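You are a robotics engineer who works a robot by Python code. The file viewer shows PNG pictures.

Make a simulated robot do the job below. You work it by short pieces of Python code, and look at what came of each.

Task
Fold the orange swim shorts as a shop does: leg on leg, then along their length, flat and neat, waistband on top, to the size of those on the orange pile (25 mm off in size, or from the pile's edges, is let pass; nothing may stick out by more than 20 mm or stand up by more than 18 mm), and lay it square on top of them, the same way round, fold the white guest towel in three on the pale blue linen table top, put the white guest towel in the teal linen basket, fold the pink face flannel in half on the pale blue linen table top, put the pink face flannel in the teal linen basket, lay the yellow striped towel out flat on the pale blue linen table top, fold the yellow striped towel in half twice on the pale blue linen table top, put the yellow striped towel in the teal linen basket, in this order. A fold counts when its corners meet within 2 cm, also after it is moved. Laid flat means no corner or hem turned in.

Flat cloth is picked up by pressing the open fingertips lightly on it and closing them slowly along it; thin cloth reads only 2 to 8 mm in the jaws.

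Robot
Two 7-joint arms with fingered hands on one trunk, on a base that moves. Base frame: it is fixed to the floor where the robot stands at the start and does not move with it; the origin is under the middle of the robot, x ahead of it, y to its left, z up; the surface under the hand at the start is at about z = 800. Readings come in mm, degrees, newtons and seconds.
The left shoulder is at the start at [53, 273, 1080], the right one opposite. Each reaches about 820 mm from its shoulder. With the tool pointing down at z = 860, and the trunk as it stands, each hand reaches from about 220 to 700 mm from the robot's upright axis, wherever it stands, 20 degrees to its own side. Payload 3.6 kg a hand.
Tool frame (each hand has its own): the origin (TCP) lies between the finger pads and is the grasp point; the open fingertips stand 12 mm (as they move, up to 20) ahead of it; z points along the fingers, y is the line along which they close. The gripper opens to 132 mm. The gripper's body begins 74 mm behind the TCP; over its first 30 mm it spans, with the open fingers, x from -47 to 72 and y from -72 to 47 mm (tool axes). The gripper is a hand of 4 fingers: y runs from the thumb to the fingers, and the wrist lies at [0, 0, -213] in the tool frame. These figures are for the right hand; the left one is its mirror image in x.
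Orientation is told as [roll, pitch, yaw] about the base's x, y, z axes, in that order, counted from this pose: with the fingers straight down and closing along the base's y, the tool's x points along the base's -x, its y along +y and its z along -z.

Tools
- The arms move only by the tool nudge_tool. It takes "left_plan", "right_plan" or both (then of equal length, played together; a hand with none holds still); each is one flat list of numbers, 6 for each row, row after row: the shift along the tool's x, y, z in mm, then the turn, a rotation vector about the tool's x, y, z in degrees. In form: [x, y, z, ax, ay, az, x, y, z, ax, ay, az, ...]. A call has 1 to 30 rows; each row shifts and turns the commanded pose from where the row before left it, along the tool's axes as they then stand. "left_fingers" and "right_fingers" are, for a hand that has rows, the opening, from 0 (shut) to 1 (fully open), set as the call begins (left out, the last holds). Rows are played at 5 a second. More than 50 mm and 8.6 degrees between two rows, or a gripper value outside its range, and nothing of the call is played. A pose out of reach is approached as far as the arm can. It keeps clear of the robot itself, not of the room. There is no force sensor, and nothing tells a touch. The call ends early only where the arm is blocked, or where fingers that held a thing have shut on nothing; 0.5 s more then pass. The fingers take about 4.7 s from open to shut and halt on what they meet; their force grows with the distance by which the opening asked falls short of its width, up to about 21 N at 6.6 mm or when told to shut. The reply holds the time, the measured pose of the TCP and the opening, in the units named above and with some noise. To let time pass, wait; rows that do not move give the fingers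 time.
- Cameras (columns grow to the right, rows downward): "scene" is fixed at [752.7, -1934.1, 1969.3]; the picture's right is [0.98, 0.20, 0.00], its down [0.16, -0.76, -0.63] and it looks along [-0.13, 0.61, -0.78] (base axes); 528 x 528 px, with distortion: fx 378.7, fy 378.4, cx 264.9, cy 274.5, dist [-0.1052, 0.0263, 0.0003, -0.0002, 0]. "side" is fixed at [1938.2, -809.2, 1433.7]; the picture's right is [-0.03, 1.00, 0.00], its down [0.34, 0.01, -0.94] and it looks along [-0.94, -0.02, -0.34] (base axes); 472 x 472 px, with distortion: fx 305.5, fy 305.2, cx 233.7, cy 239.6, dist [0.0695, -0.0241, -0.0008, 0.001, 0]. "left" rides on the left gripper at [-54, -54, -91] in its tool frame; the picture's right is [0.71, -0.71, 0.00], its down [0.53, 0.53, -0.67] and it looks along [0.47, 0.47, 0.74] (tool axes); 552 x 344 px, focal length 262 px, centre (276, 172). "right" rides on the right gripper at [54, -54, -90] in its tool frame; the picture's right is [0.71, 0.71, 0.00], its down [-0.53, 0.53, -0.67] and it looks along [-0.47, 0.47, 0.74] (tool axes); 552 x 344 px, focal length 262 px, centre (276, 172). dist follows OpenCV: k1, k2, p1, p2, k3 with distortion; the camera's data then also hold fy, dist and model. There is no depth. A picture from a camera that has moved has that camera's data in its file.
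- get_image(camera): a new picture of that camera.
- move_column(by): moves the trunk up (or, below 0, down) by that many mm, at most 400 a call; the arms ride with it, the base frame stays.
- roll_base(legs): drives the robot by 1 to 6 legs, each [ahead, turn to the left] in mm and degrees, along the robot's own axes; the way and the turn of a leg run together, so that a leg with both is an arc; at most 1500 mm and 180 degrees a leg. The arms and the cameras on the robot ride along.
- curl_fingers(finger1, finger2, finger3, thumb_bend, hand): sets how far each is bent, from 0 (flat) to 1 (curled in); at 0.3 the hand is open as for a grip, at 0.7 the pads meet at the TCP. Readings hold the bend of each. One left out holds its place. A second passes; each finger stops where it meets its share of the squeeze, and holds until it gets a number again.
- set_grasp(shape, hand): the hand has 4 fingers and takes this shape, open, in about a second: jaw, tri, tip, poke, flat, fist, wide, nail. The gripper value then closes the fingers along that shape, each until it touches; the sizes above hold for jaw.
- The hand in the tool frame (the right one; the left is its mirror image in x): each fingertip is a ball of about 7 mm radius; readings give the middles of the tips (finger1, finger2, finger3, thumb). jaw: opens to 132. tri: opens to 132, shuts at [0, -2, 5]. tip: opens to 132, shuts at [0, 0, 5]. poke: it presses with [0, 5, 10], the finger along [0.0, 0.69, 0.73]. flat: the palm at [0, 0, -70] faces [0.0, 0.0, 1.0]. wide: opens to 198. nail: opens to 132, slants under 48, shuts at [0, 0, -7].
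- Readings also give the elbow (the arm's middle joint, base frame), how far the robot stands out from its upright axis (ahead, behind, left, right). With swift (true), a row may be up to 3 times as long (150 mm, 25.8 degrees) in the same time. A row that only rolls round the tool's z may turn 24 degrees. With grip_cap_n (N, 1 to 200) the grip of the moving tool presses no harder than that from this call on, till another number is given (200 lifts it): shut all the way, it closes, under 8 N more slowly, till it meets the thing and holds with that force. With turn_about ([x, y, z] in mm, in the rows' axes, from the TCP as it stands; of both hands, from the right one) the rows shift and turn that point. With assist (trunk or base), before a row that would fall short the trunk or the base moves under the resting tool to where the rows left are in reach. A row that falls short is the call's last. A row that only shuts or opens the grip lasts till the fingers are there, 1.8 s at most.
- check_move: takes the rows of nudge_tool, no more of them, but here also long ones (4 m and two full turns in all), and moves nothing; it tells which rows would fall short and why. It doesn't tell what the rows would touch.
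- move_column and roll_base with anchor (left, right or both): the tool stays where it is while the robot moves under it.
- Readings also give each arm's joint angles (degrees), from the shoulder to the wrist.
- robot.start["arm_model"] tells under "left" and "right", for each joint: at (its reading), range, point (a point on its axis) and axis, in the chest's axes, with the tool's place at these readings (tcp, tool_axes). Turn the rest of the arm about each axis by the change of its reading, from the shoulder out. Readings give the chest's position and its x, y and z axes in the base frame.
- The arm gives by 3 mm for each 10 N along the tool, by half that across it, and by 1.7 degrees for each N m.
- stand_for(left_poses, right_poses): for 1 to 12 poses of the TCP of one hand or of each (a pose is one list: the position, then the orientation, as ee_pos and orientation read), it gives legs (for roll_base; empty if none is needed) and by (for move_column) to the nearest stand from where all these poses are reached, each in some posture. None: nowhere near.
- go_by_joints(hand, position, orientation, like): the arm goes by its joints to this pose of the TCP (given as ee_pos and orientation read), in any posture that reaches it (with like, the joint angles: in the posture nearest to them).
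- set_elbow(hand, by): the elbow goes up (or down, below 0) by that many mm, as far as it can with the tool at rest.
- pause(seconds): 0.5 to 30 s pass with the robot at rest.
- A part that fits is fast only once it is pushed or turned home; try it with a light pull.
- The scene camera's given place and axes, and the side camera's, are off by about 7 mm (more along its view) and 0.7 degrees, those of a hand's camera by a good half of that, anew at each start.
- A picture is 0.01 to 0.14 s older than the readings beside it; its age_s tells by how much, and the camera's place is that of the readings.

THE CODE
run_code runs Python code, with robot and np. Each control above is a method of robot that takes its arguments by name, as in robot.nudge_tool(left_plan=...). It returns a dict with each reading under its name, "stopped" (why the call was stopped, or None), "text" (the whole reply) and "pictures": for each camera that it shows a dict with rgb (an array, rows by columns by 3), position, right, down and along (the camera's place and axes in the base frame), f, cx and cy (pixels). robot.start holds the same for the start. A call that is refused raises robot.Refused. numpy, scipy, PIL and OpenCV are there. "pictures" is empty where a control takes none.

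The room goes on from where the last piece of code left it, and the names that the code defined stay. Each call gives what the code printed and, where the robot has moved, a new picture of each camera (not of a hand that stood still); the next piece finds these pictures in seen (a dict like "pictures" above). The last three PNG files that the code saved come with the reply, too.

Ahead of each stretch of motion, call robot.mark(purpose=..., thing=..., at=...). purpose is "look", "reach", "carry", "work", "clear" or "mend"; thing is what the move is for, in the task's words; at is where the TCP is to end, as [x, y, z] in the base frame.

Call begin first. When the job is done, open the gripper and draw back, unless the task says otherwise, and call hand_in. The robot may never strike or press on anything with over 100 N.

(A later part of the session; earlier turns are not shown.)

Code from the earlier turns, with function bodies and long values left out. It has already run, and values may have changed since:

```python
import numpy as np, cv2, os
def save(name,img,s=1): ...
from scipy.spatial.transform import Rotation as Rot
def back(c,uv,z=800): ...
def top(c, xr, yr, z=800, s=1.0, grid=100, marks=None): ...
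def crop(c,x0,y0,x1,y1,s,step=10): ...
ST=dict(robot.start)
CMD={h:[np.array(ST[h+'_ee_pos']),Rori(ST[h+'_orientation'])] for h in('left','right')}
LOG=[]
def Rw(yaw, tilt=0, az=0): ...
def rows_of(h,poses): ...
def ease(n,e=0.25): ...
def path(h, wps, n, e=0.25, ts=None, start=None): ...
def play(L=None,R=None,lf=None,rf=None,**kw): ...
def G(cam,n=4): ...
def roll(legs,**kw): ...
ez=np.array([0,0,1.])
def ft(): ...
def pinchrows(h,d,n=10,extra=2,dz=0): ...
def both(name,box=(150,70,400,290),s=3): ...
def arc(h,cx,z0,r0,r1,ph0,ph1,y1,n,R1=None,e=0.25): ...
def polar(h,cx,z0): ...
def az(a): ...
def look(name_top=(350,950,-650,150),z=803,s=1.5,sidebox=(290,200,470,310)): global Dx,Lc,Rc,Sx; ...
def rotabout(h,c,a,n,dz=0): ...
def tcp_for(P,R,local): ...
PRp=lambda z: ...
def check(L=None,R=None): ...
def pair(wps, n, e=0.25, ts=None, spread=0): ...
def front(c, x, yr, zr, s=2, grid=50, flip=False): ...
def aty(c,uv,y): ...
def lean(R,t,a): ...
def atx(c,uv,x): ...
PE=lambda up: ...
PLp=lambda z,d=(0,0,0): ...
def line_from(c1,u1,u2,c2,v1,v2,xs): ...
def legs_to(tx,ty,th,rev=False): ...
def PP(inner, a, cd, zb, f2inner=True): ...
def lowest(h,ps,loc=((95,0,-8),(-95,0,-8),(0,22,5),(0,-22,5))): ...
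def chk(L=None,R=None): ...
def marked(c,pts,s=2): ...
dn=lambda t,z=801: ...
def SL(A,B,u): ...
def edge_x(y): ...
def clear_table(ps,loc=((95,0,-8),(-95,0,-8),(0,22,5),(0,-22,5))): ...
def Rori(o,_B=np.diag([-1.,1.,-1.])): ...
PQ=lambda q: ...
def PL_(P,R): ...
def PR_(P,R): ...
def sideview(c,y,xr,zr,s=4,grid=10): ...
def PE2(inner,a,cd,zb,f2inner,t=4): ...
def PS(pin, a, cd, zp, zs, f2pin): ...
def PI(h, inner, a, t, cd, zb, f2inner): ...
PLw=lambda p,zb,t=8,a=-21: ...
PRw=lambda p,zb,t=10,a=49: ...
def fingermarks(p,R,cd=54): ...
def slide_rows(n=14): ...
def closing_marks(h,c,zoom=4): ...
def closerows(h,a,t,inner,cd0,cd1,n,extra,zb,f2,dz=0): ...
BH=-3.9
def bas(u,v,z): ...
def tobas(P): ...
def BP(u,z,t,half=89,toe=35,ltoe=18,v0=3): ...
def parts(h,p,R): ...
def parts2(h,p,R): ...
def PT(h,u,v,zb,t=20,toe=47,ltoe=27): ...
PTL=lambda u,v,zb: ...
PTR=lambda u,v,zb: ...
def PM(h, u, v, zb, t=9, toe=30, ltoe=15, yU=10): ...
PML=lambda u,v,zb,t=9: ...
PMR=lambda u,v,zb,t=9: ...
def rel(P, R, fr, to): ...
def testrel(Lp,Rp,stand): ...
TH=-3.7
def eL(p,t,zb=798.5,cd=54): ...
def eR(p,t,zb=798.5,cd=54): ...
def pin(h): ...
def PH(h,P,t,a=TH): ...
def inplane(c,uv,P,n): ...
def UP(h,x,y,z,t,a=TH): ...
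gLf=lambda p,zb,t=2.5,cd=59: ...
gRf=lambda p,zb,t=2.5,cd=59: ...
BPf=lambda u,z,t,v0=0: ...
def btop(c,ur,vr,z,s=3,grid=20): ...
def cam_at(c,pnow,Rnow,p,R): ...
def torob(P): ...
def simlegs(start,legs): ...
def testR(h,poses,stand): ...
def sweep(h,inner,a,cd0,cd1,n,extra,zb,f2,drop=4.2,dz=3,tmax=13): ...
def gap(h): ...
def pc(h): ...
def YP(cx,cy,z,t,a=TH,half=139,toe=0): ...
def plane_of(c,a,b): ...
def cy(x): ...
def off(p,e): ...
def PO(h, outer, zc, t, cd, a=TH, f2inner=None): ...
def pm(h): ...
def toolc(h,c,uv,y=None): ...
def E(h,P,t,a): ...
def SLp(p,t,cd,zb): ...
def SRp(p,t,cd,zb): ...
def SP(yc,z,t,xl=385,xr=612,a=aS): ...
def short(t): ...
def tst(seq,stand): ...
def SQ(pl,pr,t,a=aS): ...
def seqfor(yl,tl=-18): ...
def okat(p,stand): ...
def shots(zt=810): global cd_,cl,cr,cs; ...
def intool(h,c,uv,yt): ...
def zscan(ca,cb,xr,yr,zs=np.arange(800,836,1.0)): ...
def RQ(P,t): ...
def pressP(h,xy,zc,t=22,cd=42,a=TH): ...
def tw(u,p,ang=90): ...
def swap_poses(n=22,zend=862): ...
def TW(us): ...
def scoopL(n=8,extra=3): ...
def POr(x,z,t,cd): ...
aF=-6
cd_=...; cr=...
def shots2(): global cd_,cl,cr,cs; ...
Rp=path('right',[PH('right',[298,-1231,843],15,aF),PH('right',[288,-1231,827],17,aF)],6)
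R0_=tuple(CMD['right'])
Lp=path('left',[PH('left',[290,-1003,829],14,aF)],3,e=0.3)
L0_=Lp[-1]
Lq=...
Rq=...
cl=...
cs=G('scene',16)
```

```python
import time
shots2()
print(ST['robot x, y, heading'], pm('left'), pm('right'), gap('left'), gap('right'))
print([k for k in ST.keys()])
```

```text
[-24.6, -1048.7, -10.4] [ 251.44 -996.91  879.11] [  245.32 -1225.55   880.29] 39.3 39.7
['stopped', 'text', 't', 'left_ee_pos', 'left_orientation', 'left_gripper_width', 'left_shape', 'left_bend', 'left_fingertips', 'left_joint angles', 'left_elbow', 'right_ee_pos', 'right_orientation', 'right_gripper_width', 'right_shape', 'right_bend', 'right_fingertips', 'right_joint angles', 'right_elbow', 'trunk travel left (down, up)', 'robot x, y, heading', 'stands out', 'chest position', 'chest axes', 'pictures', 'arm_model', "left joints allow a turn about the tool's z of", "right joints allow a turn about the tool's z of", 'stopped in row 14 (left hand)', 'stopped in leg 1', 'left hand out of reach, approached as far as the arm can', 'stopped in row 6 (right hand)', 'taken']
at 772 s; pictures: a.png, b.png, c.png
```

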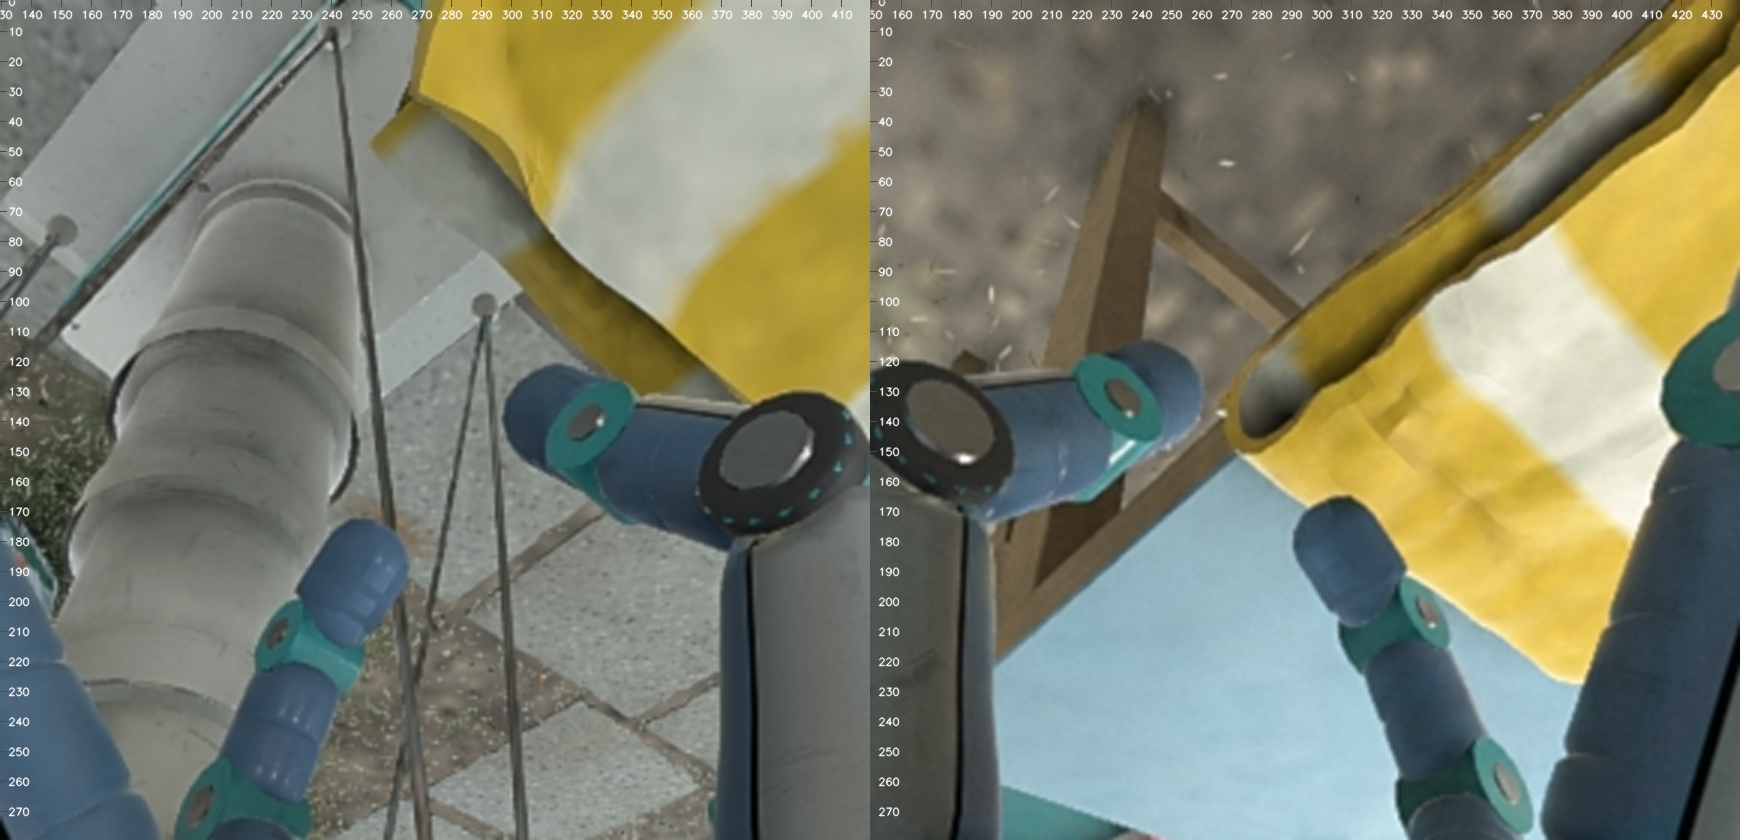

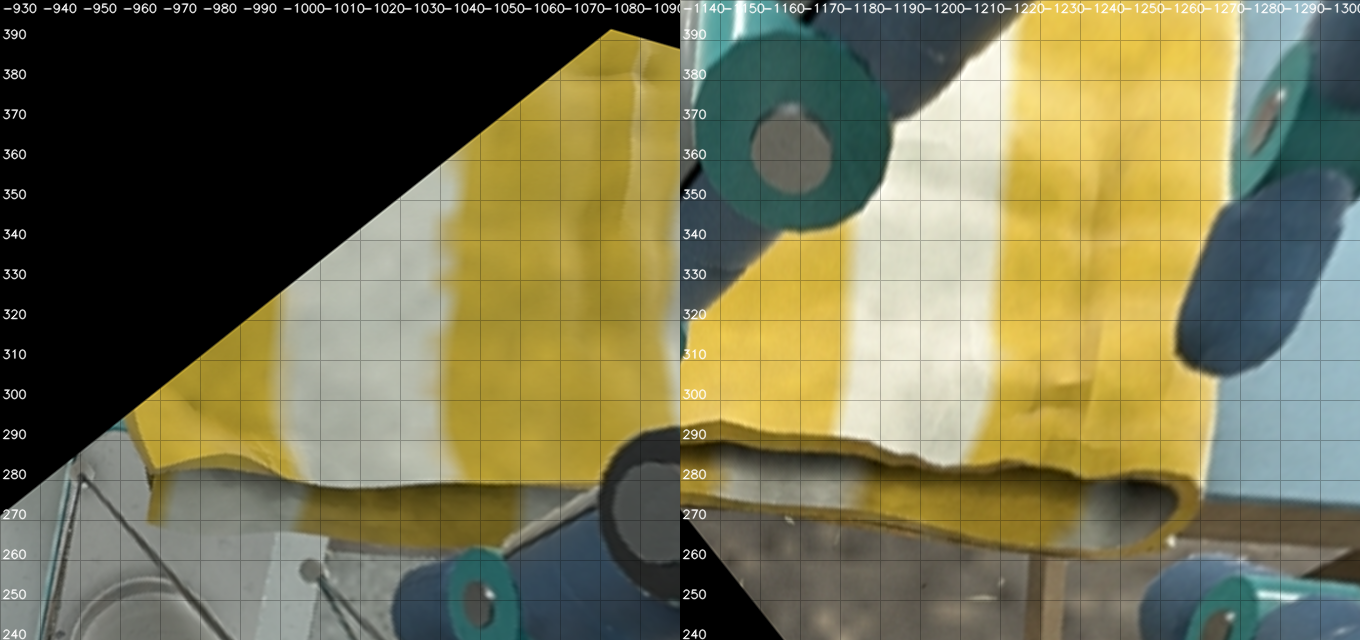

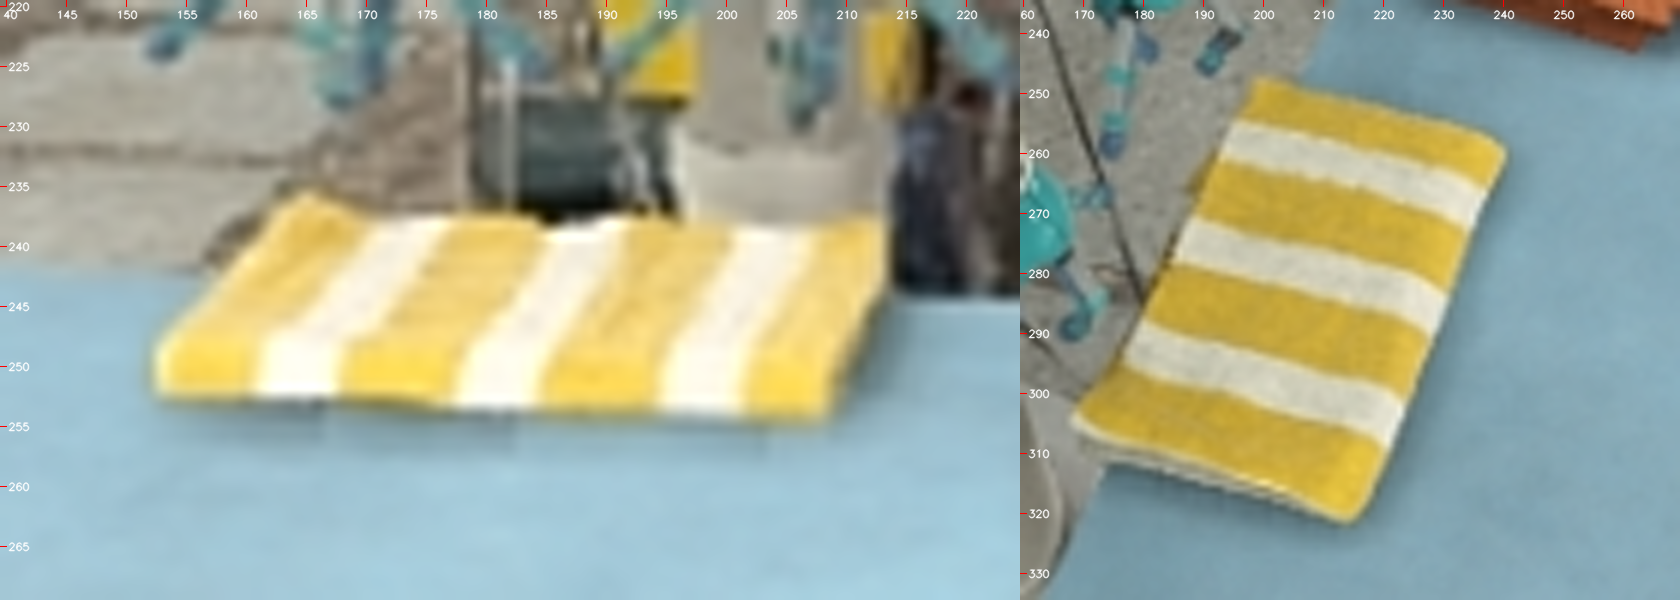

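```python
print(cl['position'],cr['position'])
for nm,uv,zs in [('top corner',(268,31),(820,826,832)),('inner corner',(253,47.5),(808,815,820)),('dark nub',(263,35),(800,805,812))]:
    for z in zs: print(nm,z,back(cl,uv,z).round(1))
save('a.png',crop(cl,235,0,325,90,10,5))
save('b.png',crop(cs,180,235,250,280,14,5))
save('c.png',np.hstack([btop(cs,(-40,500),(-230,230),700,2,20),cv2.resize(cs['rgb'],(1080,1080),interpolation=cv2.INTER_CUBIC)]))
```

```text
[ 310.66 -944.81  976.65] [  189.41 -1165.89   973.74]
top corner 820 [ 284.3 -966.8  820. ]
top corner 826 [ 285.3 -966.   826. ]
top corner 832 [ 286.3 -965.1  832. ]
inner corner 808 [ 269.6 -966.9  808. ]
inner corner 815 [ 271.3 -966.   815. ]
inner corner 820 [ 272.5 -965.3  820. ]
dark nub 800 [ 277.3 -968.6  800. ]
dark nub 805 [ 278.2 -967.9  805. ]
dark nub 812 [ 279.5 -966.9  812. ]
at 772 s; pictures: a.png, b.png, c.png
```

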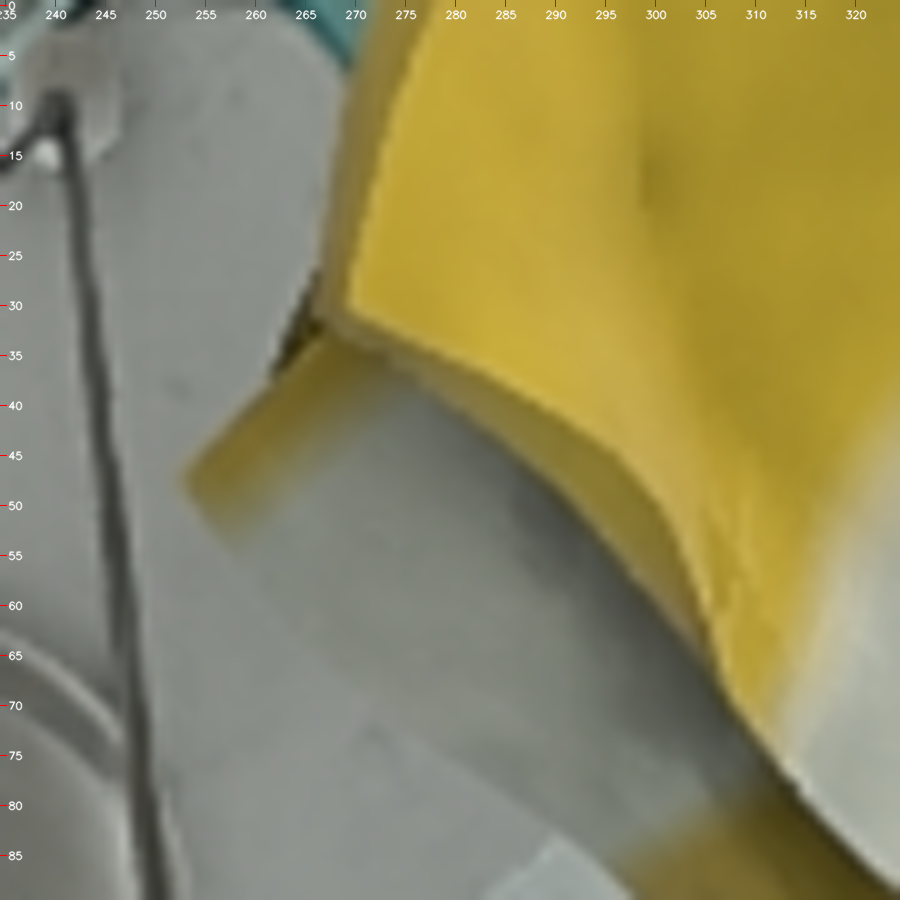

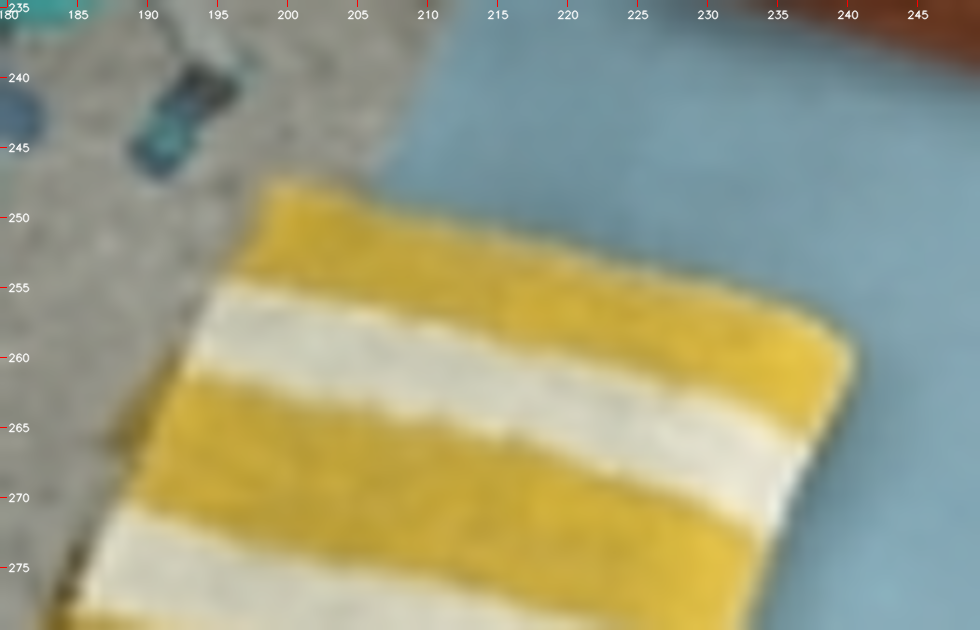

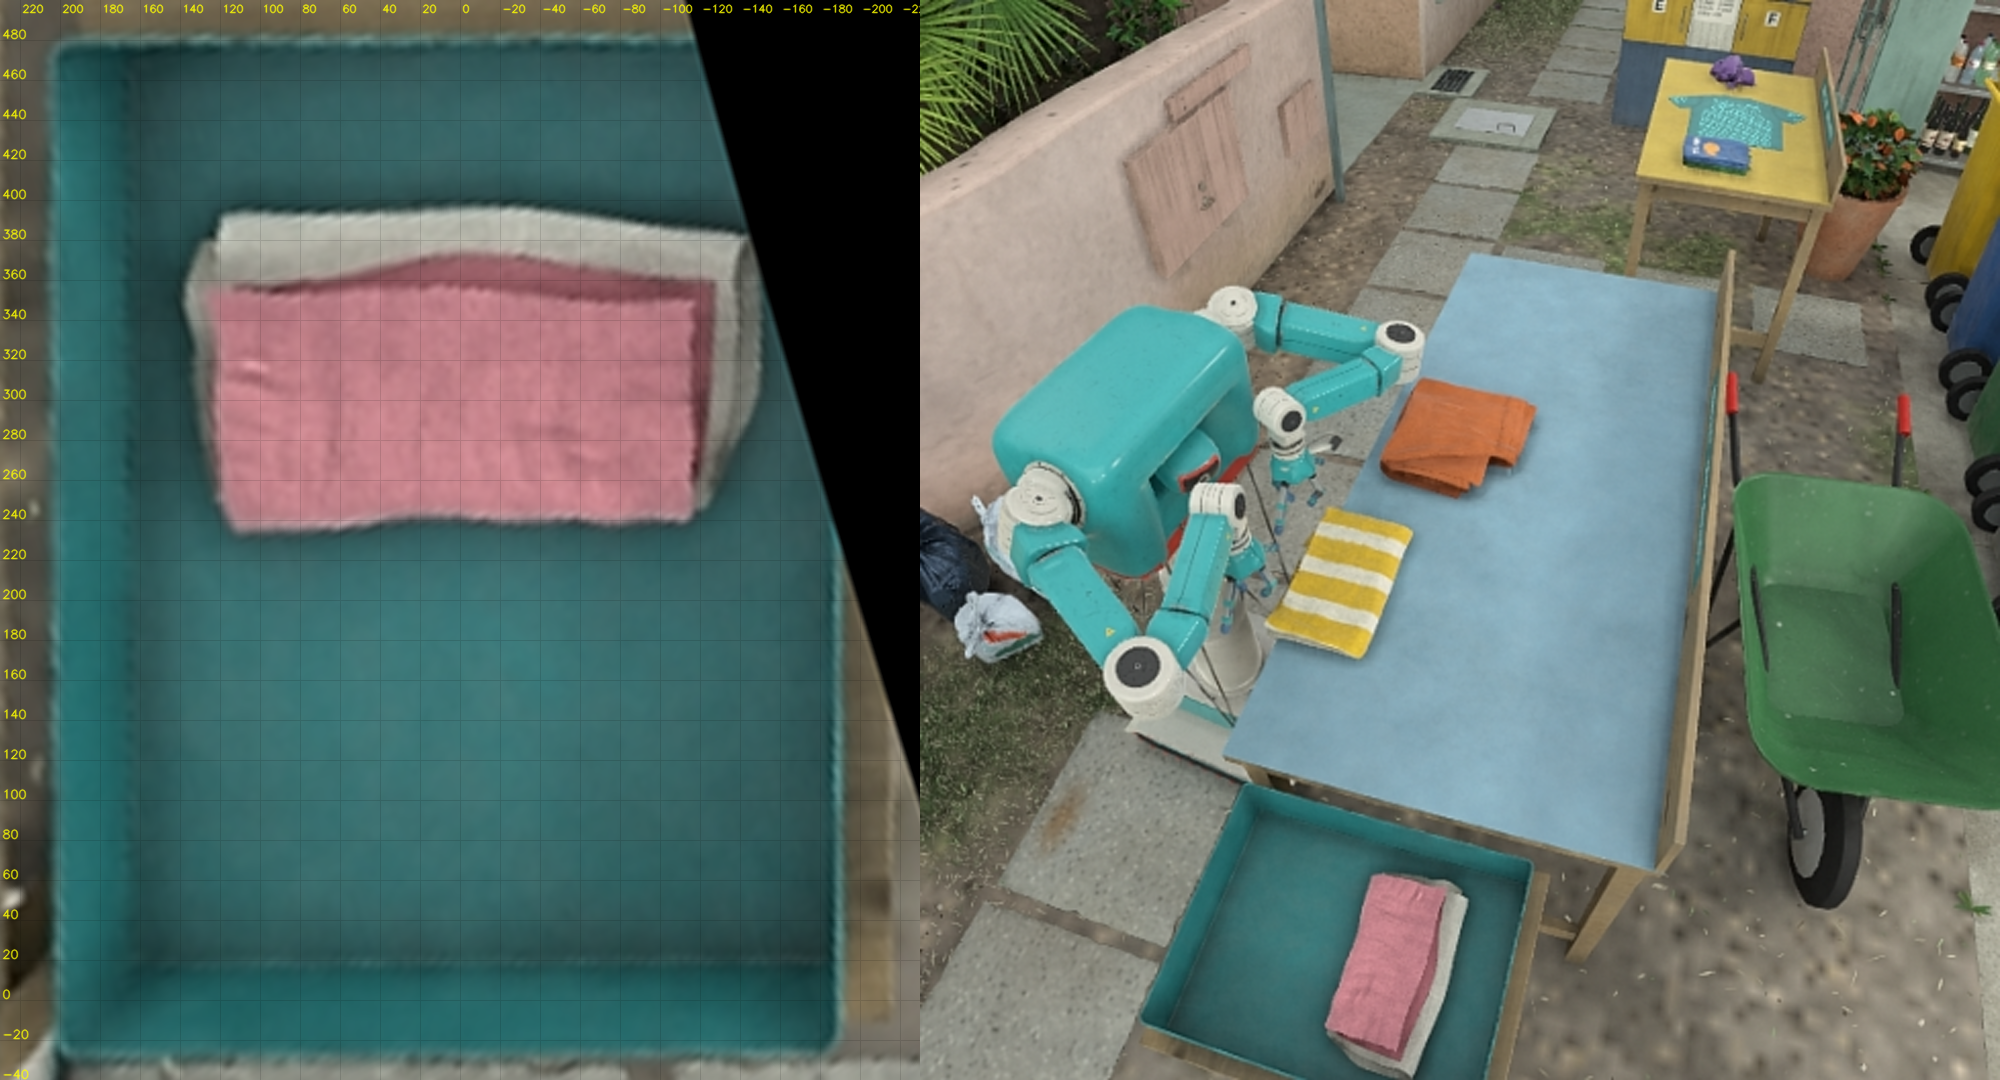

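```python
rows=[]
for l in LOG:
    for h in ('left','right'):
        if h+'_bend' in l and h+'_fingertips' in l:
            for i,(b,f) in enumerate(zip(l[h+'_bend'],l[h+'_fingertips'])):
                rows.append((b,np.hypot(f[0],f[1]),f[2],i,l.get(h+'_shape')))
import collections
d=collections.defaultdict(list)
for b,r,z,i,s in rows:d[(round(b*20)/20,i%2)].append((b,r,z))
for k in sorted(d):print(k,len(d[k]),np.mean(d[k],0).round(2),np.std(d[k],0).round(2))
print(set(r[4] for r in rows))
# earlier basket poses
for l in LOG:
    p=tobas(np.array(l['left_ee_pos']));q=tobas(np.array(l['right_ee_pos']))
    if abs(p[1])<200 and p[2]<800: print(round(l['t']),p.round(),q.round(),l['left_orientation'],l['right_orientation'],l['left_bend'],l['right_bend'],l['robot x, y, heading'],l['chest position'])
```

```text
(0.05, 0) 358 [ 0.06 95.62 -8.76] [0.01 0.86 0.92]
(0.1, 0) 166 [ 0.09 91.77 -5.68] [0.01 1.22 1.26]
(0.15, 0) 78 [ 0.16 85.98 -1.07] [0.01 1.51 1.22]
(0.2, 0) 68 [ 0.19 82.53  0.86] [0.01 1.12 0.69]
(0.25, 0) 160 [ 0.27 76.01  3.89] [0.01 0.81 0.52]
(0.25, 1) 3 [ 0.26 73.87  4.17] [0.01 1.79 0.9 ]
(0.3, 0) 210 [ 0.28 74.96  3.84] [0.   0.56 0.41]
(0.3, 1) 23 [ 0.3  72.31  5.09] [0.   0.72 0.53]
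(0.35, 1) 22 [ 0.37 61.87  5.1 ] [0.01 1.77 0.61]
(0.4, 1) 6 [ 0.4  56.65  6.83] [0.01 3.18 2.82]
(0.45, 1) 4 [ 0.45 47.08  7.02] [0.01 2.44 2.36]
(0.5, 1) 14 [ 0.51 36.8   5.16] [0.01 1.67 0.38]
(0.55, 1) 193 [ 0.56 30.28  5.14] [0.01 2.   0.58]
(0.6, 1) 240 [ 0.61 21.03  5.03] [0.01 1.84 0.95]
(0.65, 1) 176 [ 0.66 12.52  5.85] [0.01 3.5  1.66]
(0.7, 1) 351 [0.69 6.34 5.03] [0.01 2.61 1.74]
(0.75, 1) 8 [0.73 6.44 4.26] [0.01 2.02 0.67]
{'jaw', 'fingers', 'tip'}
Traceback (most recent call last):
  File "code352", line 14, in <module>
    p=tobas(np.array(l['left_ee_pos']));q=tobas(np.array(l['right_ee_pos']))
                     ~^^^^^^^^^^^^^^^
KeyError: 'left_ee_pos'
at 772 s; pictures: none, as the robot has not moved
```

```python
for l in LOG:
    if 'left_ee_pos' not in l or 'right_ee_pos' not in l: continue
    p=tobas(np.array(l['left_ee_pos']));q=tobas(np.array(l['right_ee_pos']))
    if abs(p[1])<220 and p[2]<900: print(round(l['t']),p.round(),q.round(),l['left_orientation'],l['right_orientation'],l['left_bend'],l['right_bend'],l['robot x, y, heading'],l['chest position'])
print(ST['chest position'],ST['trunk travel left (down, up)'],ST['stands out'])
print(ST['chest axes'])
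```

```text
344 [340.  97. 788.] [345. -92. 792.] [-34.9, -10.0, 54.3] [34.8, -10.1, -62.1] [0.28, 0.72, 0.28, 0.61] [0.28, 0.67, 0.27, 0.69] [-52.5, -1759.3, -5.8] [1.1, -1767.3, 1003.2]
348 [265.  95. 686.] [272. -92. 690.] [-24.3, -7.1, 52.7] [24.2, -7.0, -60.3] [0.28, 0.71, 0.28, 0.61] [0.28, 0.68, 0.27, 0.69] [-52.5, -1759.3, -5.8] [1.1, -1767.3, 1003.0]
350 [265.  95. 686.] [272. -92. 690.] [-24.2, -7.1, 52.6] [24.2, -7.0, -60.3] [0.28, 0.63, 0.28, 0.61] [0.28, 0.68, 0.27, 0.69] [-52.5, -1759.3, -5.8] [1.2, -1767.3, 1003.0]
351 [265.  95. 686.] [273. -92. 690.] [-24.2, -7.1, 52.7] [24.1, -7.0, -60.2] [0.28, 0.6, 0.28, 0.62] [0.28, 0.66, 0.27, 0.52] [-52.5, -1759.3, -5.8] [1.1, -1767.3, 1003.1]
353 [239. 100. 688.] [246. -99. 689.] [-24.4, -7.1, 52.5] [24.3, -7.0, -60.4] [0.28, 0.58, 0.28, 0.62] [0.28, 0.66, 0.27, 0.52] [-52.5, -1759.3, -5.8] [1.1, -1767.3, 1003.1]
356 [294.  93. 721.] [308. -97. 723.] [-19.7, -4.0, 48.6] [19.1, -5.2, -51.8] [0.28, 0.42, 0.28, 0.61] [0.28, 0.66, 0.27, 0.52] [-52.5, -1759.3, -5.8] [1.2, -1767.3, 1002.7]
358 [309.  82. 739.] [308. -97. 724.] [-19.7, -4.1, 48.8] [19.1, -5.2, -51.7] [0.28, 0.46, 0.28, 0.61] [0.28, 0.66, 0.27, 0.52] [-52.5, -1759.3, -5.7] [1.0, -1767.3, 1002.5]
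360 [309.  82. 738.] [308. -97. 724.] [-19.7, -4.0, 48.7] [19.1, -5.2, -51.7] [0.28, 0.5, 0.28, 0.61] [0.28, 0.66, 0.27, 0.52] [-52.5, -1759.3, -5.7] [1.1, -1767.3, 1002.5]
363 [289.  98. 697.] [ 296. -104.  695.] [-19.6, -4.0, 48.7] [19.0, -5.2, -51.7] [0.28, 0.51, 0.28, 0.61] [0.28, 0.66, 0.27, 0.53] [-52.5, -1759.3, -5.7] [0.8, -1767.2, 1002.6]
364 [283.  84. 746.] [290. -98. 745.] [-19.7, -3.9, 48.6] [19.3, -5.3, -51.8] [0.28, 0.5, 0.28, 0.61] [0.28, 0.66, 0.27, 0.52] [-52.5, -1759.3, -5.7] [1.1, -1767.3, 1002.5]
366 [224.  94. 835.] [225. -77. 835.] [-0.1, -0.1, 65.8] [-0.5, 0.2, -75.7] [0.28, 0.5, 0.28, 0.61] [0.28, 0.66, 0.27, 0.52] [-52.5, -1759.3, -5.7] [0.9, -1767.5, 1003.2]
367 [224.  94. 834.] [225. -77. 835.] [-0.1, -0.1, 65.8] [-0.4, 0.2, -75.7] [0.28, 0.55, 0.28, 0.68] [0.28, 0.66, 0.27, 0.52] [-52.5, -1759.3, -5.7] [0.9, -1767.5, 1003.2]
368 [224.  94. 834.] [225. -77. 835.] [-0.1, -0.1, 65.8] [-0.4, 0.2, -75.7] [0.28, 0.55, 0.28, 0.68] [0.28, 0.68, 0.27, 0.55] [-52.5, -1759.3, -5.7] [0.9, -1767.5, 1003.2]
370 [263. 102. 820.] [ 273. -110.  820.] [-8.7, -2.0, 59.1] [8.0, -2.4, -60.9] [0.28, 0.55, 0.28, 0.68] [0.28, 0.68, 0.27, 0.55] [-52.5, -1759.3, -5.7] [0.9, -1767.5, 1002.9]
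372 [263. 102. 712.] [ 273. -111.  715.] [-9.0, -1.8, 59.1] [8.7, -2.7, -60.8] [0.28, 0.55, 0.28, 0.68] [0.28, 0.68, 0.27, 0.55] [-52.5, -1759.3, -5.7] [20.7, -1769.0, 894.2]
374 [267. 103. 690.] [ 273. -109.  688.] [-8.9, -1.7, 59.1] [8.6, -2.8, -60.8] [0.28, 0.55, 0.28, 0.68] [0.28, 0.68, 0.27, 0.55] [-52.5, -1759.4, -5.7] [20.8, -1769.1, 894.1]
375 [266. 103. 690.] [ 266. -108.  688.] [-8.9, -1.7, 59.1] [8.4, -2.5, -61.2] [0.28, 0.55, 0.28, 0.68] [0.28, 0.68, 0.27, 0.55] [-52.5, -1759.4, -5.7] [20.8, -1769.1, 894.1]
376 [267. 103. 690.] [ 266. -107.  688.] [-8.9, -1.7, 59.1] [8.5, -2.5, -61.2] [0.28, 0.55, 0.28, 0.68] [0.28, 0.67, 0.27, 0.68] [-52.5, -1759.4, -5.7] [20.8, -1769.1, 894.1]
378 [267. 103. 690.] [ 266. -107.  688.] [-8.9, -1.7, 59.1] [8.4, -2.5, -61.2] [0.28, 0.7, 0.28, 0.7] [0.28, 0.66, 0.27, 0.71] [-52.5, -1759.4, -5.7] [20.8, -1769.1, 894.1]
380 [247. 104. 694.] [ 250. -102.  692.] [-9.0, -1.8, 59.1] [8.6, -2.6, -61.0] [0.28, 0.72, 0.28, 0.7] [0.28, 0.65, 0.27, 0.72] [-52.5, -1759.4, -5.7] [20.8, -1769.1, 894.1]
381 [243. 105. 693.] [ 245. -102.  692.] [-9.0, -1.8, 59.2] [8.8, -2.6, -60.9] [0.28, 0.72, 0.28, 0.7] [0.28, 0.65, 0.27, 0.72] [-52.5, -1759.4, -5.7] [20.9, -1769.1, 894.1]
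382 [243. 104. 693.] [ 245. -102.  692.] [-9.0, -1.8, 59.1] [8.8, -2.6, -60.9] [0.28, 0.57, 0.28, 0.68] [0.28, 0.65, 0.27, 0.72] [-52.5, -1759.4, -5.7] [20.9, -1769.1, 894.1]
384 [243. 105. 693.] [ 245. -102.  692.] [-9.0, -1.8, 59.1] [8.8, -2.6, -60.9] [0.28, 0.56, 0.28, 0.68] [0.28, 0.67, 0.27, 0.56] [-52.5, -1759.4, -5.7] [20.8, -1769.1, 894.1]
386 [242. 104. 804.] [ 245. -102.  803.] [-8.8, -2.0, 59.1] [8.4, -2.7, -60.8] [0.28, 0.56, 0.28, 0.68] [0.28, 0.67, 0.27, 0.56] [-52.5, -1759.4, -5.7] [0.6, -1767.4, 1007.3]
388 [274.  91. 871.] [ 225. -132.  870.] [4.1, 0.1, 73.7] [-3.9, 0.6, -106.7] [0.06, 0.62, 0.06, 0.62] [0.04, 0.62, 0.08, 0.62] [-52.5, -1759.4, -5.7] [0.5, -1767.4, 1006.8]
457 [346.  87. 850.] [344. -91. 849.] [-26.9, -7.3, 52.7] [27.3, -7.0, -60.6] [0.28, 0.69, 0.28, 0.7] [0.28, 0.68, 0.28, 0.7] [-13.9, -1475.9, -13.4] [37.4, -1488.4, 1005.0]
460 [318.  87. 776.] [316. -91. 775.] [-26.0, -6.9, 52.6] [26.2, -6.6, -60.3] [0.28, 0.69, 0.28, 0.7] [0.28, 0.68, 0.28, 0.7] [-13.9, -1475.9, -13.4] [37.4, -1488.3, 1005.0]
463 [244.  87. 708.] [242. -91. 707.] [-21.2, -5.6, 52.0] [21.3, -5.5, -59.9] [0.28, 0.69, 0.28, 0.7] [0.28, 0.68, 0.28, 0.7] [-13.9, -1475.9, -13.4] [37.3, -1488.3, 1005.8]
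464 [244.  87. 708.] [242. -91. 708.] [-21.2, -5.6, 52.0] [21.3, -5.5, -59.8] [0.28, 0.69, 0.28, 0.7] [0.28, 0.67, 0.28, 0.53] [-13.9, -1475.9, -13.4] [37.2, -1488.4, 1005.8]
465 [244.  87. 708.] [242. -91. 708.] [-21.2, -5.5, 52.0] [21.3, -5.5, -59.8] [0.28, 0.57, 0.28, 0.69] [0.28, 0.67, 0.28, 0.53] [-13.9, -1475.9, -13.4] [37.2, -1488.4, 1005.8]
468 [249.  87. 854.] [247. -90. 855.] [-7.3, -2.3, 51.2] [7.5, -2.2, -59.2] [0.28, 0.54, 0.28, 0.69] [0.28, 0.67, 0.28, 0.53] [-13.9, -1475.9, -13.4] [37.3, -1488.3, 1005.4]
[-8.2, -1049.4, 1111.9] [-384.0, 292.0] [420.0, 260.0, 440.0, 470.0]
[[0.9815, -0.1842, -0.0526], [0.1843, 0.9829, -0.0025], [0.0522, -0.0073, 0.9986]]
at 772 s; pictures: none, as the robot has not moved
```

```python
print('min base x so far',min(l['robot x, y, heading'][0] for l in LOG if 'robot x, y, heading' in l))
print([l['robot x, y, heading'] for l in LOG if 'robot x, y, heading' in l and l['robot x, y, heading'][0]<-70][::3])
save('a.png',top(cs,(-1300,700),(-2100,300),0,0.5,200))
save('b.png',crop(cd_,60,120,330,400,4,20))
for uv in [(58,305),(50,322),(45,292),(38,250)]:
    print(uv,[back(cs,uv,z).round() for z in (0,150)])
for uv in [(0,250),(100,175),(200,97)]:
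    print('wall',uv,back(cs,uv,0).round())
```

```text
min base x so far -207.0
[[-207.0, -1576.5, 4.7], [-124.4, -1482.3, 4.4], [-124.4, -1482.3, 4.4]]
(58, 305) [array([-780., -922.,   -0.]), array([-663., -999.,  150.])]
(50, 322) [array([ -764., -1048.,     0.]), array([ -648., -1116.,   150.])]
(45, 292) [array([-922., -849.,    0.]), array([-795., -931.,  150.])]
(38, 250) [array([-1184.,  -524.,     0.]), array([-1036.,  -632.,   150.])]
wall (0, 250) [-1476.  -583.     0.]
wall (100, 175) [-1144.   369.     0.]
wall (200, 97) [-729. 1873.    0.]
at 772 s; pictures: a.png, b.png
```

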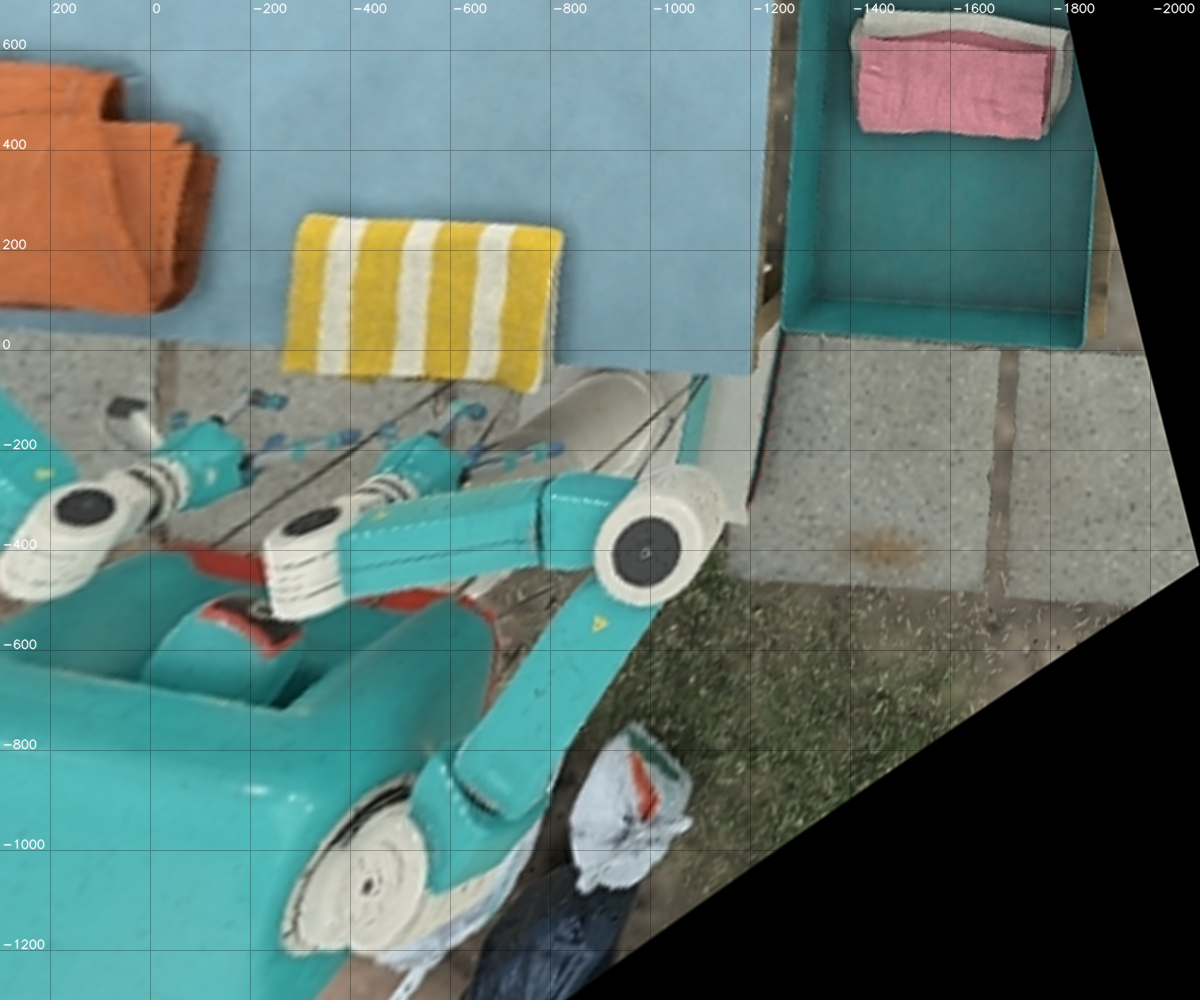

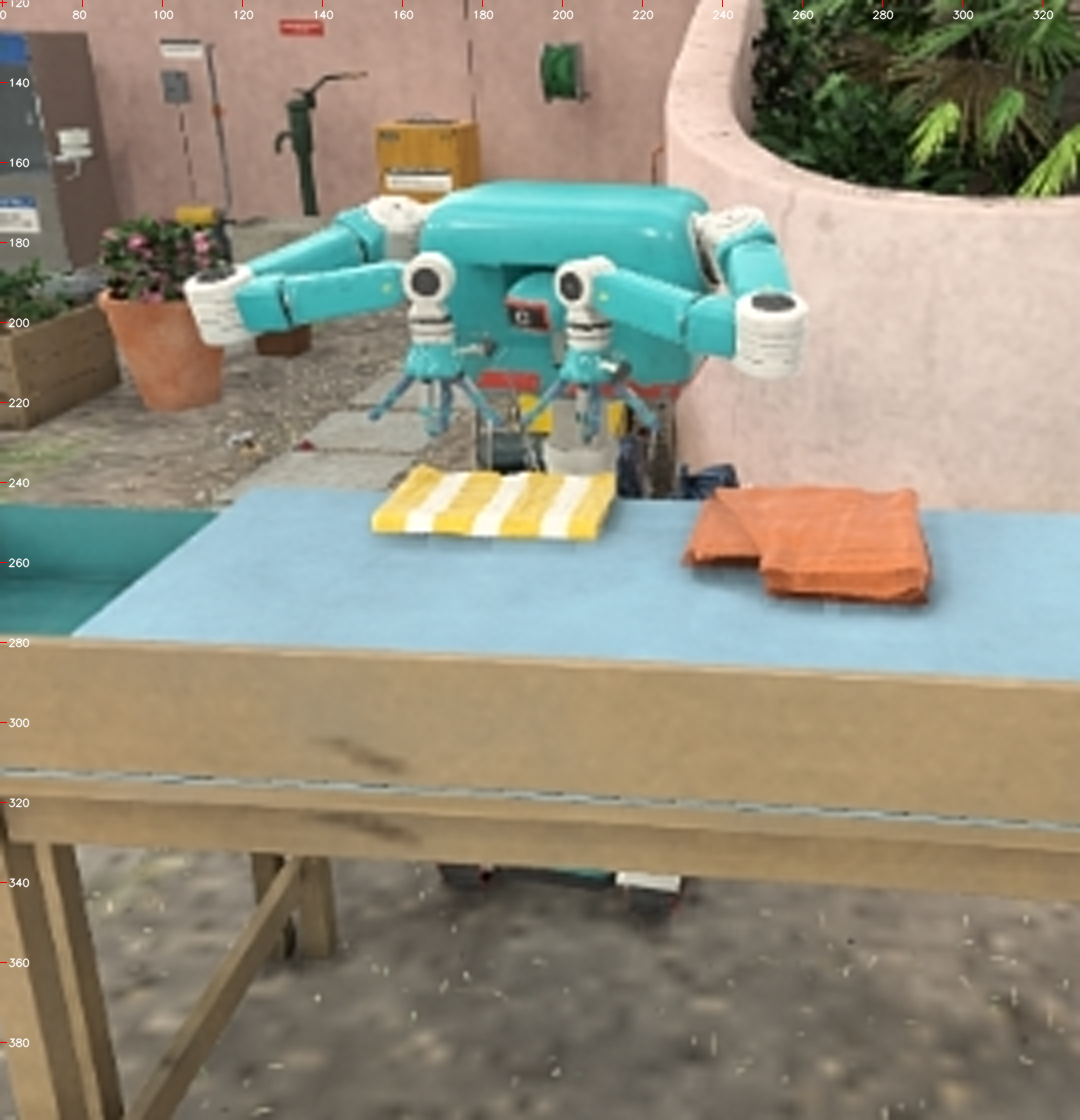

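```python
def RF(t,a=TH):return lean(Rw(a+90),t,a)
def PT(P,t,loc,a=TH):
    R=RF(t,a);return (tcp_for(P,R,loc),R)
yL,yR=-1014,-1204
eL,eR=edge_x(yL)-4.5,edge_x(yR)-6.5
fw=az(TH)
def TP(dx,z,t,c=0,wide=0,dR=0):
    # pose of both hands by the point at tool y=c (c>0: lower finger side), dx from the table edge
    sd=az(TH+90)*wide
    return PT(np.array([eL,yL,z])+fw*dx+sd,t,[0,c,5]),PT(np.array([eR,yR,z])+fw*(dx+dR)-sd,t,[0,c,5])
def BQ(u,z,t,c=9.5,half=95,v0=-3,a=BH):
    return PT(bas(u,v0+half,z),t,[0,c,5],a),PT(bas(u,v0-half,z),t,[0,c,5],a)
cur=tuple(ST['robot x, y, heading'])
print(cur,az(TH),BH)
def flipmid(stand):
    # intermediate poses so that the right hand turns the allowed way round
    (pl,Rl),(pr,Rr)=TP(-10,890,30,0,20)
    out=[]
    for f in (0.33,0.66):
        out.append(((pl,Rl),(pr,lean(Rw(TH-90+180*f),30,TH))))
    return out
for d in (90,110,130,150,170):
    stand=simlegs(cur,[[-d,0]])[-1]
    seq=flipmid(stand)+[TP(0,860,55,0,20),TP(30,821,55,0,20),TP(15,821,55,0,20),TP(-19,803,50,56,20),TP(-8,824,45,23,20),TP(50,920,35,9,20),TP(70,990,25,9,20)]
    print(d,stand,tst(seq,stand))
```

```text
(-24.6, -1048.7, -10.4) [ 1.   -0.06  0.  ] -3.9
90 (-113, -1032, -10.4) ['every row is in reach']
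110 (-133, -1029, -10.4) ['every row is in reach']
130 (-152, -1025, -10.4) ['every row is in reach']
150 (-172, -1022, -10.4) ['every row is in reach']
170 (-192, -1018, -10.4) ['every row is in reach']
at 772 s; pictures: scene, side
```

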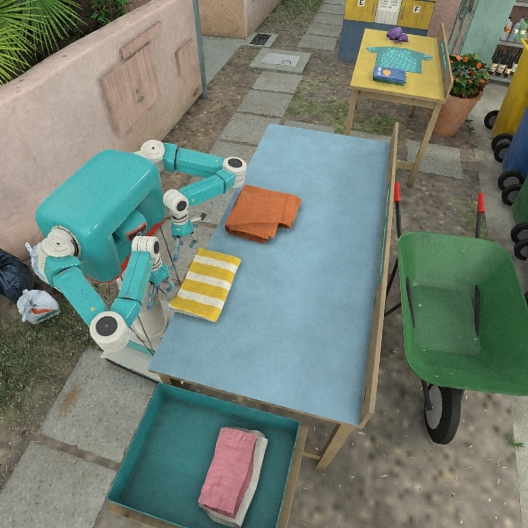

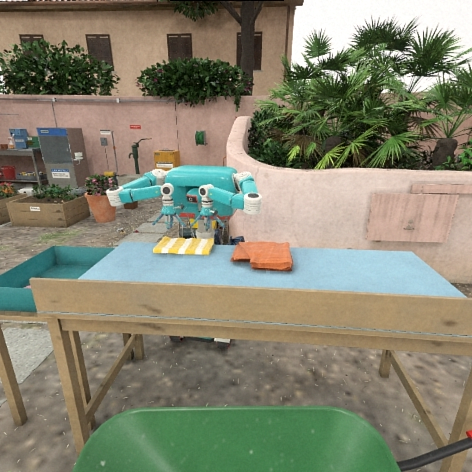

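```python
for d in (0,40,70,90):
    stand=simlegs(cur,[[-d,0]])[-1]
    for wide in (20,0):
        seq=flipmid(stand)+[TP(0,860,55,0,wide),TP(30,821,55,0,wide),TP(15,821,55,0,wide),TP(-19,803,50,56,wide),TP(-8,824,45,23,wide),TP(50,920,35,9,wide),TP(70,990,25,9,wide)]
        print(d,wide,stand,tst(seq,stand))
s1=simlegs(cur,[[-100,0]])[-1]
pre=flipmid(s1)+[TP(70,990,25,9,20)]
for stand in [(-70,-1500,-13),(-70,-1550,-10),(-70,-1600,-8),(-70,-1670,-4)]:
    L=[rel(*s[0],s1,cur) for s in pre];R_=[rel(*s[1],s1,cur) for s in pre]
    seq=[BQ(215,960,25,half=115),BQ(215,830,25,half=115),BQ(160,790,38,half=115),BQ(108,742,45,half=115),BQ(100,730,45,half=115),BQ(80,850,20,half=115)]
    L+=[rel(*s[0],stand,cur) for s in seq];R_+=[rel(*s[1],stand,cur) for s in seq]
    print(stand,short(robot.check_move(left_plan=rows_of('left',L),right_plan=rows_of('right',R_))['text']))
```

```text
0 20 (-25, -1049, -10.4) ['left hand would fall short: row 1, 2, 3, 5 (row 1: joint 4, 6 at its end (1 is at the shoulder); short by 9.0 mm and 8.0', "right hand would fall short: row 1, 2, 3, 4, 5, 6, 7, 8 (row 1: the arm would meet the robot's body; short by 2.0 mm and"]
0 0 (-25, -1049, -10.4) ['left hand would fall short: row 1, 2, 3, 5 (row 1: joint 4, 6 at its end (1 is at the shoulder); short by 9.0 mm and 8.0', "right hand would fall short: row 1, 2, 3, 4, 5, 6, 7, 8, 9 (row 1: the arm would meet the robot's body; short by 2.0 mm "]
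40 20 (-64, -1041, -10.4) ['every row is in reach']
40 0 (-64, -1041, -10.4) ['every row is in reach']
70 20 (-93, -1036, -10.4) ['every row is in reach']
70 0 (-93, -1036, -10.4) ['every row is in reach']
90 20 (-113, -1032, -10.4) ['every row is in reach']
90 0 (-113, -1032, -10.4) ['every row is in reach']
(-70, -1500, -13) ['every row is in reach']
(-70, -1550, -10) ['every row is in reach']
(-70, -1600, -8) ['every row is in reach']
(-70, -1670, -4) ['every row is in reach']
at 772 s; pictures: scene, side
```

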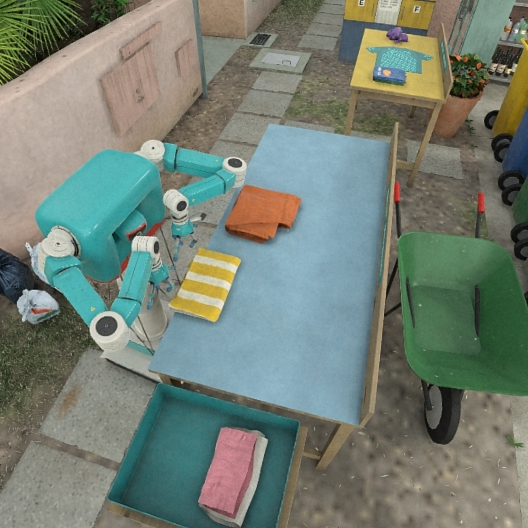

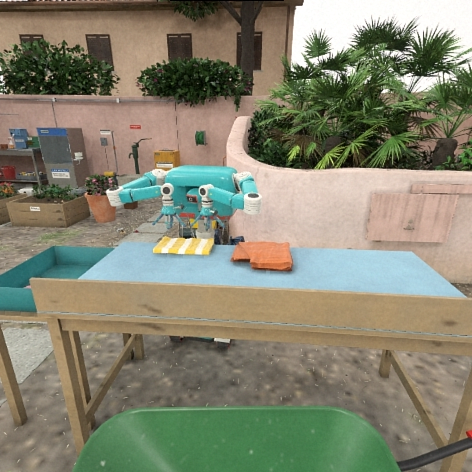

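```python
tgt=TP(30,821,55)
robot.mark(purpose='reach',thing='yellow striped towel',at=[float(v) for v in tgt[0][0]])
roll([[-75,0]]);cur=tuple(ST['robot x, y, heading']);print(cur)
(pl,Rl),(pr,Rr)=TP(-22,862,55,0,20)
n=27
L=path('left',[(pl,Rl)],n,0.15)
p0,R0=CMD['right']
yaw0=-96.0
def rpose(f):
    # position straight, yaw through half a turn, lean growing
    Rl_=lean(Rw(yaw0+(TH+90-yaw0)*f),55*f,TH)
    corr=Rot.from_rotvec(Rot.from_matrix(R0@Rw(yaw0).T).as_rotvec()*(1-f)).as_matrix()
    return (p0+(pr-p0)*f+ez*22*np.sin(np.pi*f),corr@Rl_)
R_=[rpose(f) for f in np.clip(ease(n,0.15),0,1)]
print(p0,pr,CMD['left'][0],pl)
print('min spacing',min(np.linalg.norm(a[0]-b[0]) for a,b in zip(L,R_)))
ok=check(L,R_);print(ok)
```

```text
(-98.3, -1032.4, -10.4)
[  163.5 -1212.8   885.6] [  257.82 -1222.27   864.87] [ 176.4 -983.   886.9] [ 274.53 -992.36  864.87]
min spacing 230.16691009404164
left n 27 max step 4.1 2.1
right n 27 max step 5.2 7.7
right hand would fall short: row 21, 24 (row 21: the arm would meet the robot's body; short by 5.0 mm and 7.0 degrees; another posture of the arm reaches the last pose; with assist the robot looks for a place from which the rows are in reach)
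False
at 774 s; pictures: scene, right, left, side
```

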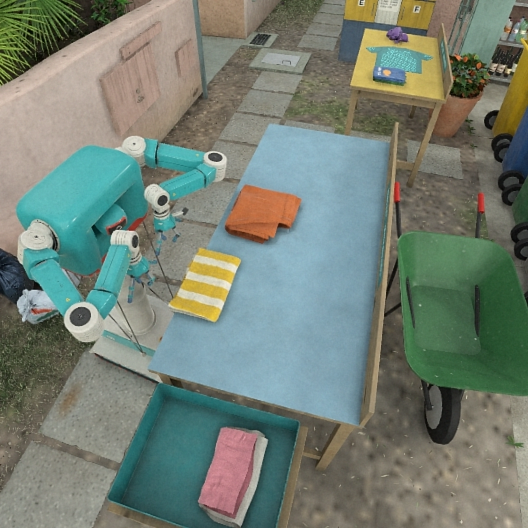

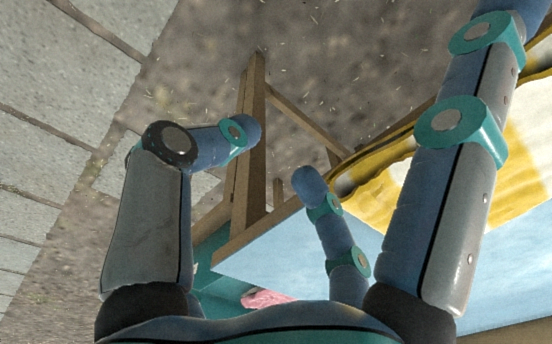

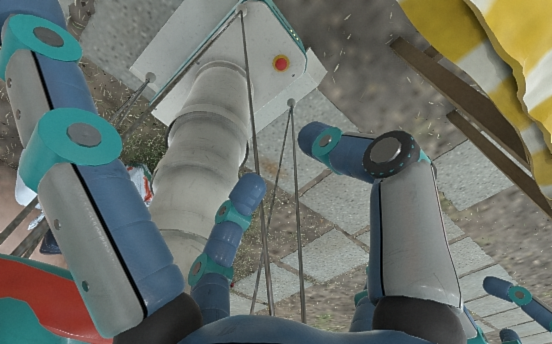

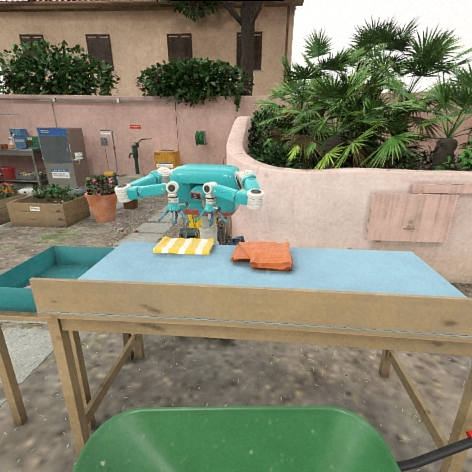

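```python
clA,crA=cl,cr
clB=G('left',8);crB=G('right',8)
print(clB['position'],crB['position'])
save('a.png',crop(clB,380,0,552,200,6,10))
save('b.png',np.hstack([crop(crB,310,100,430,215,8,10),crop(crB,490,0,552,115,8,10)]))
save('c.png',np.hstack([top(clB,(240,340),(-1160,-940),805,4,10),top(crB,(240,340),(-1300,-1080),805,4,10)]))
```

```text
[ 234.77 -931.31  977.66] [  111.91 -1153.19   972.94]
at 774 s; pictures: a.png, b.png, c.png
```

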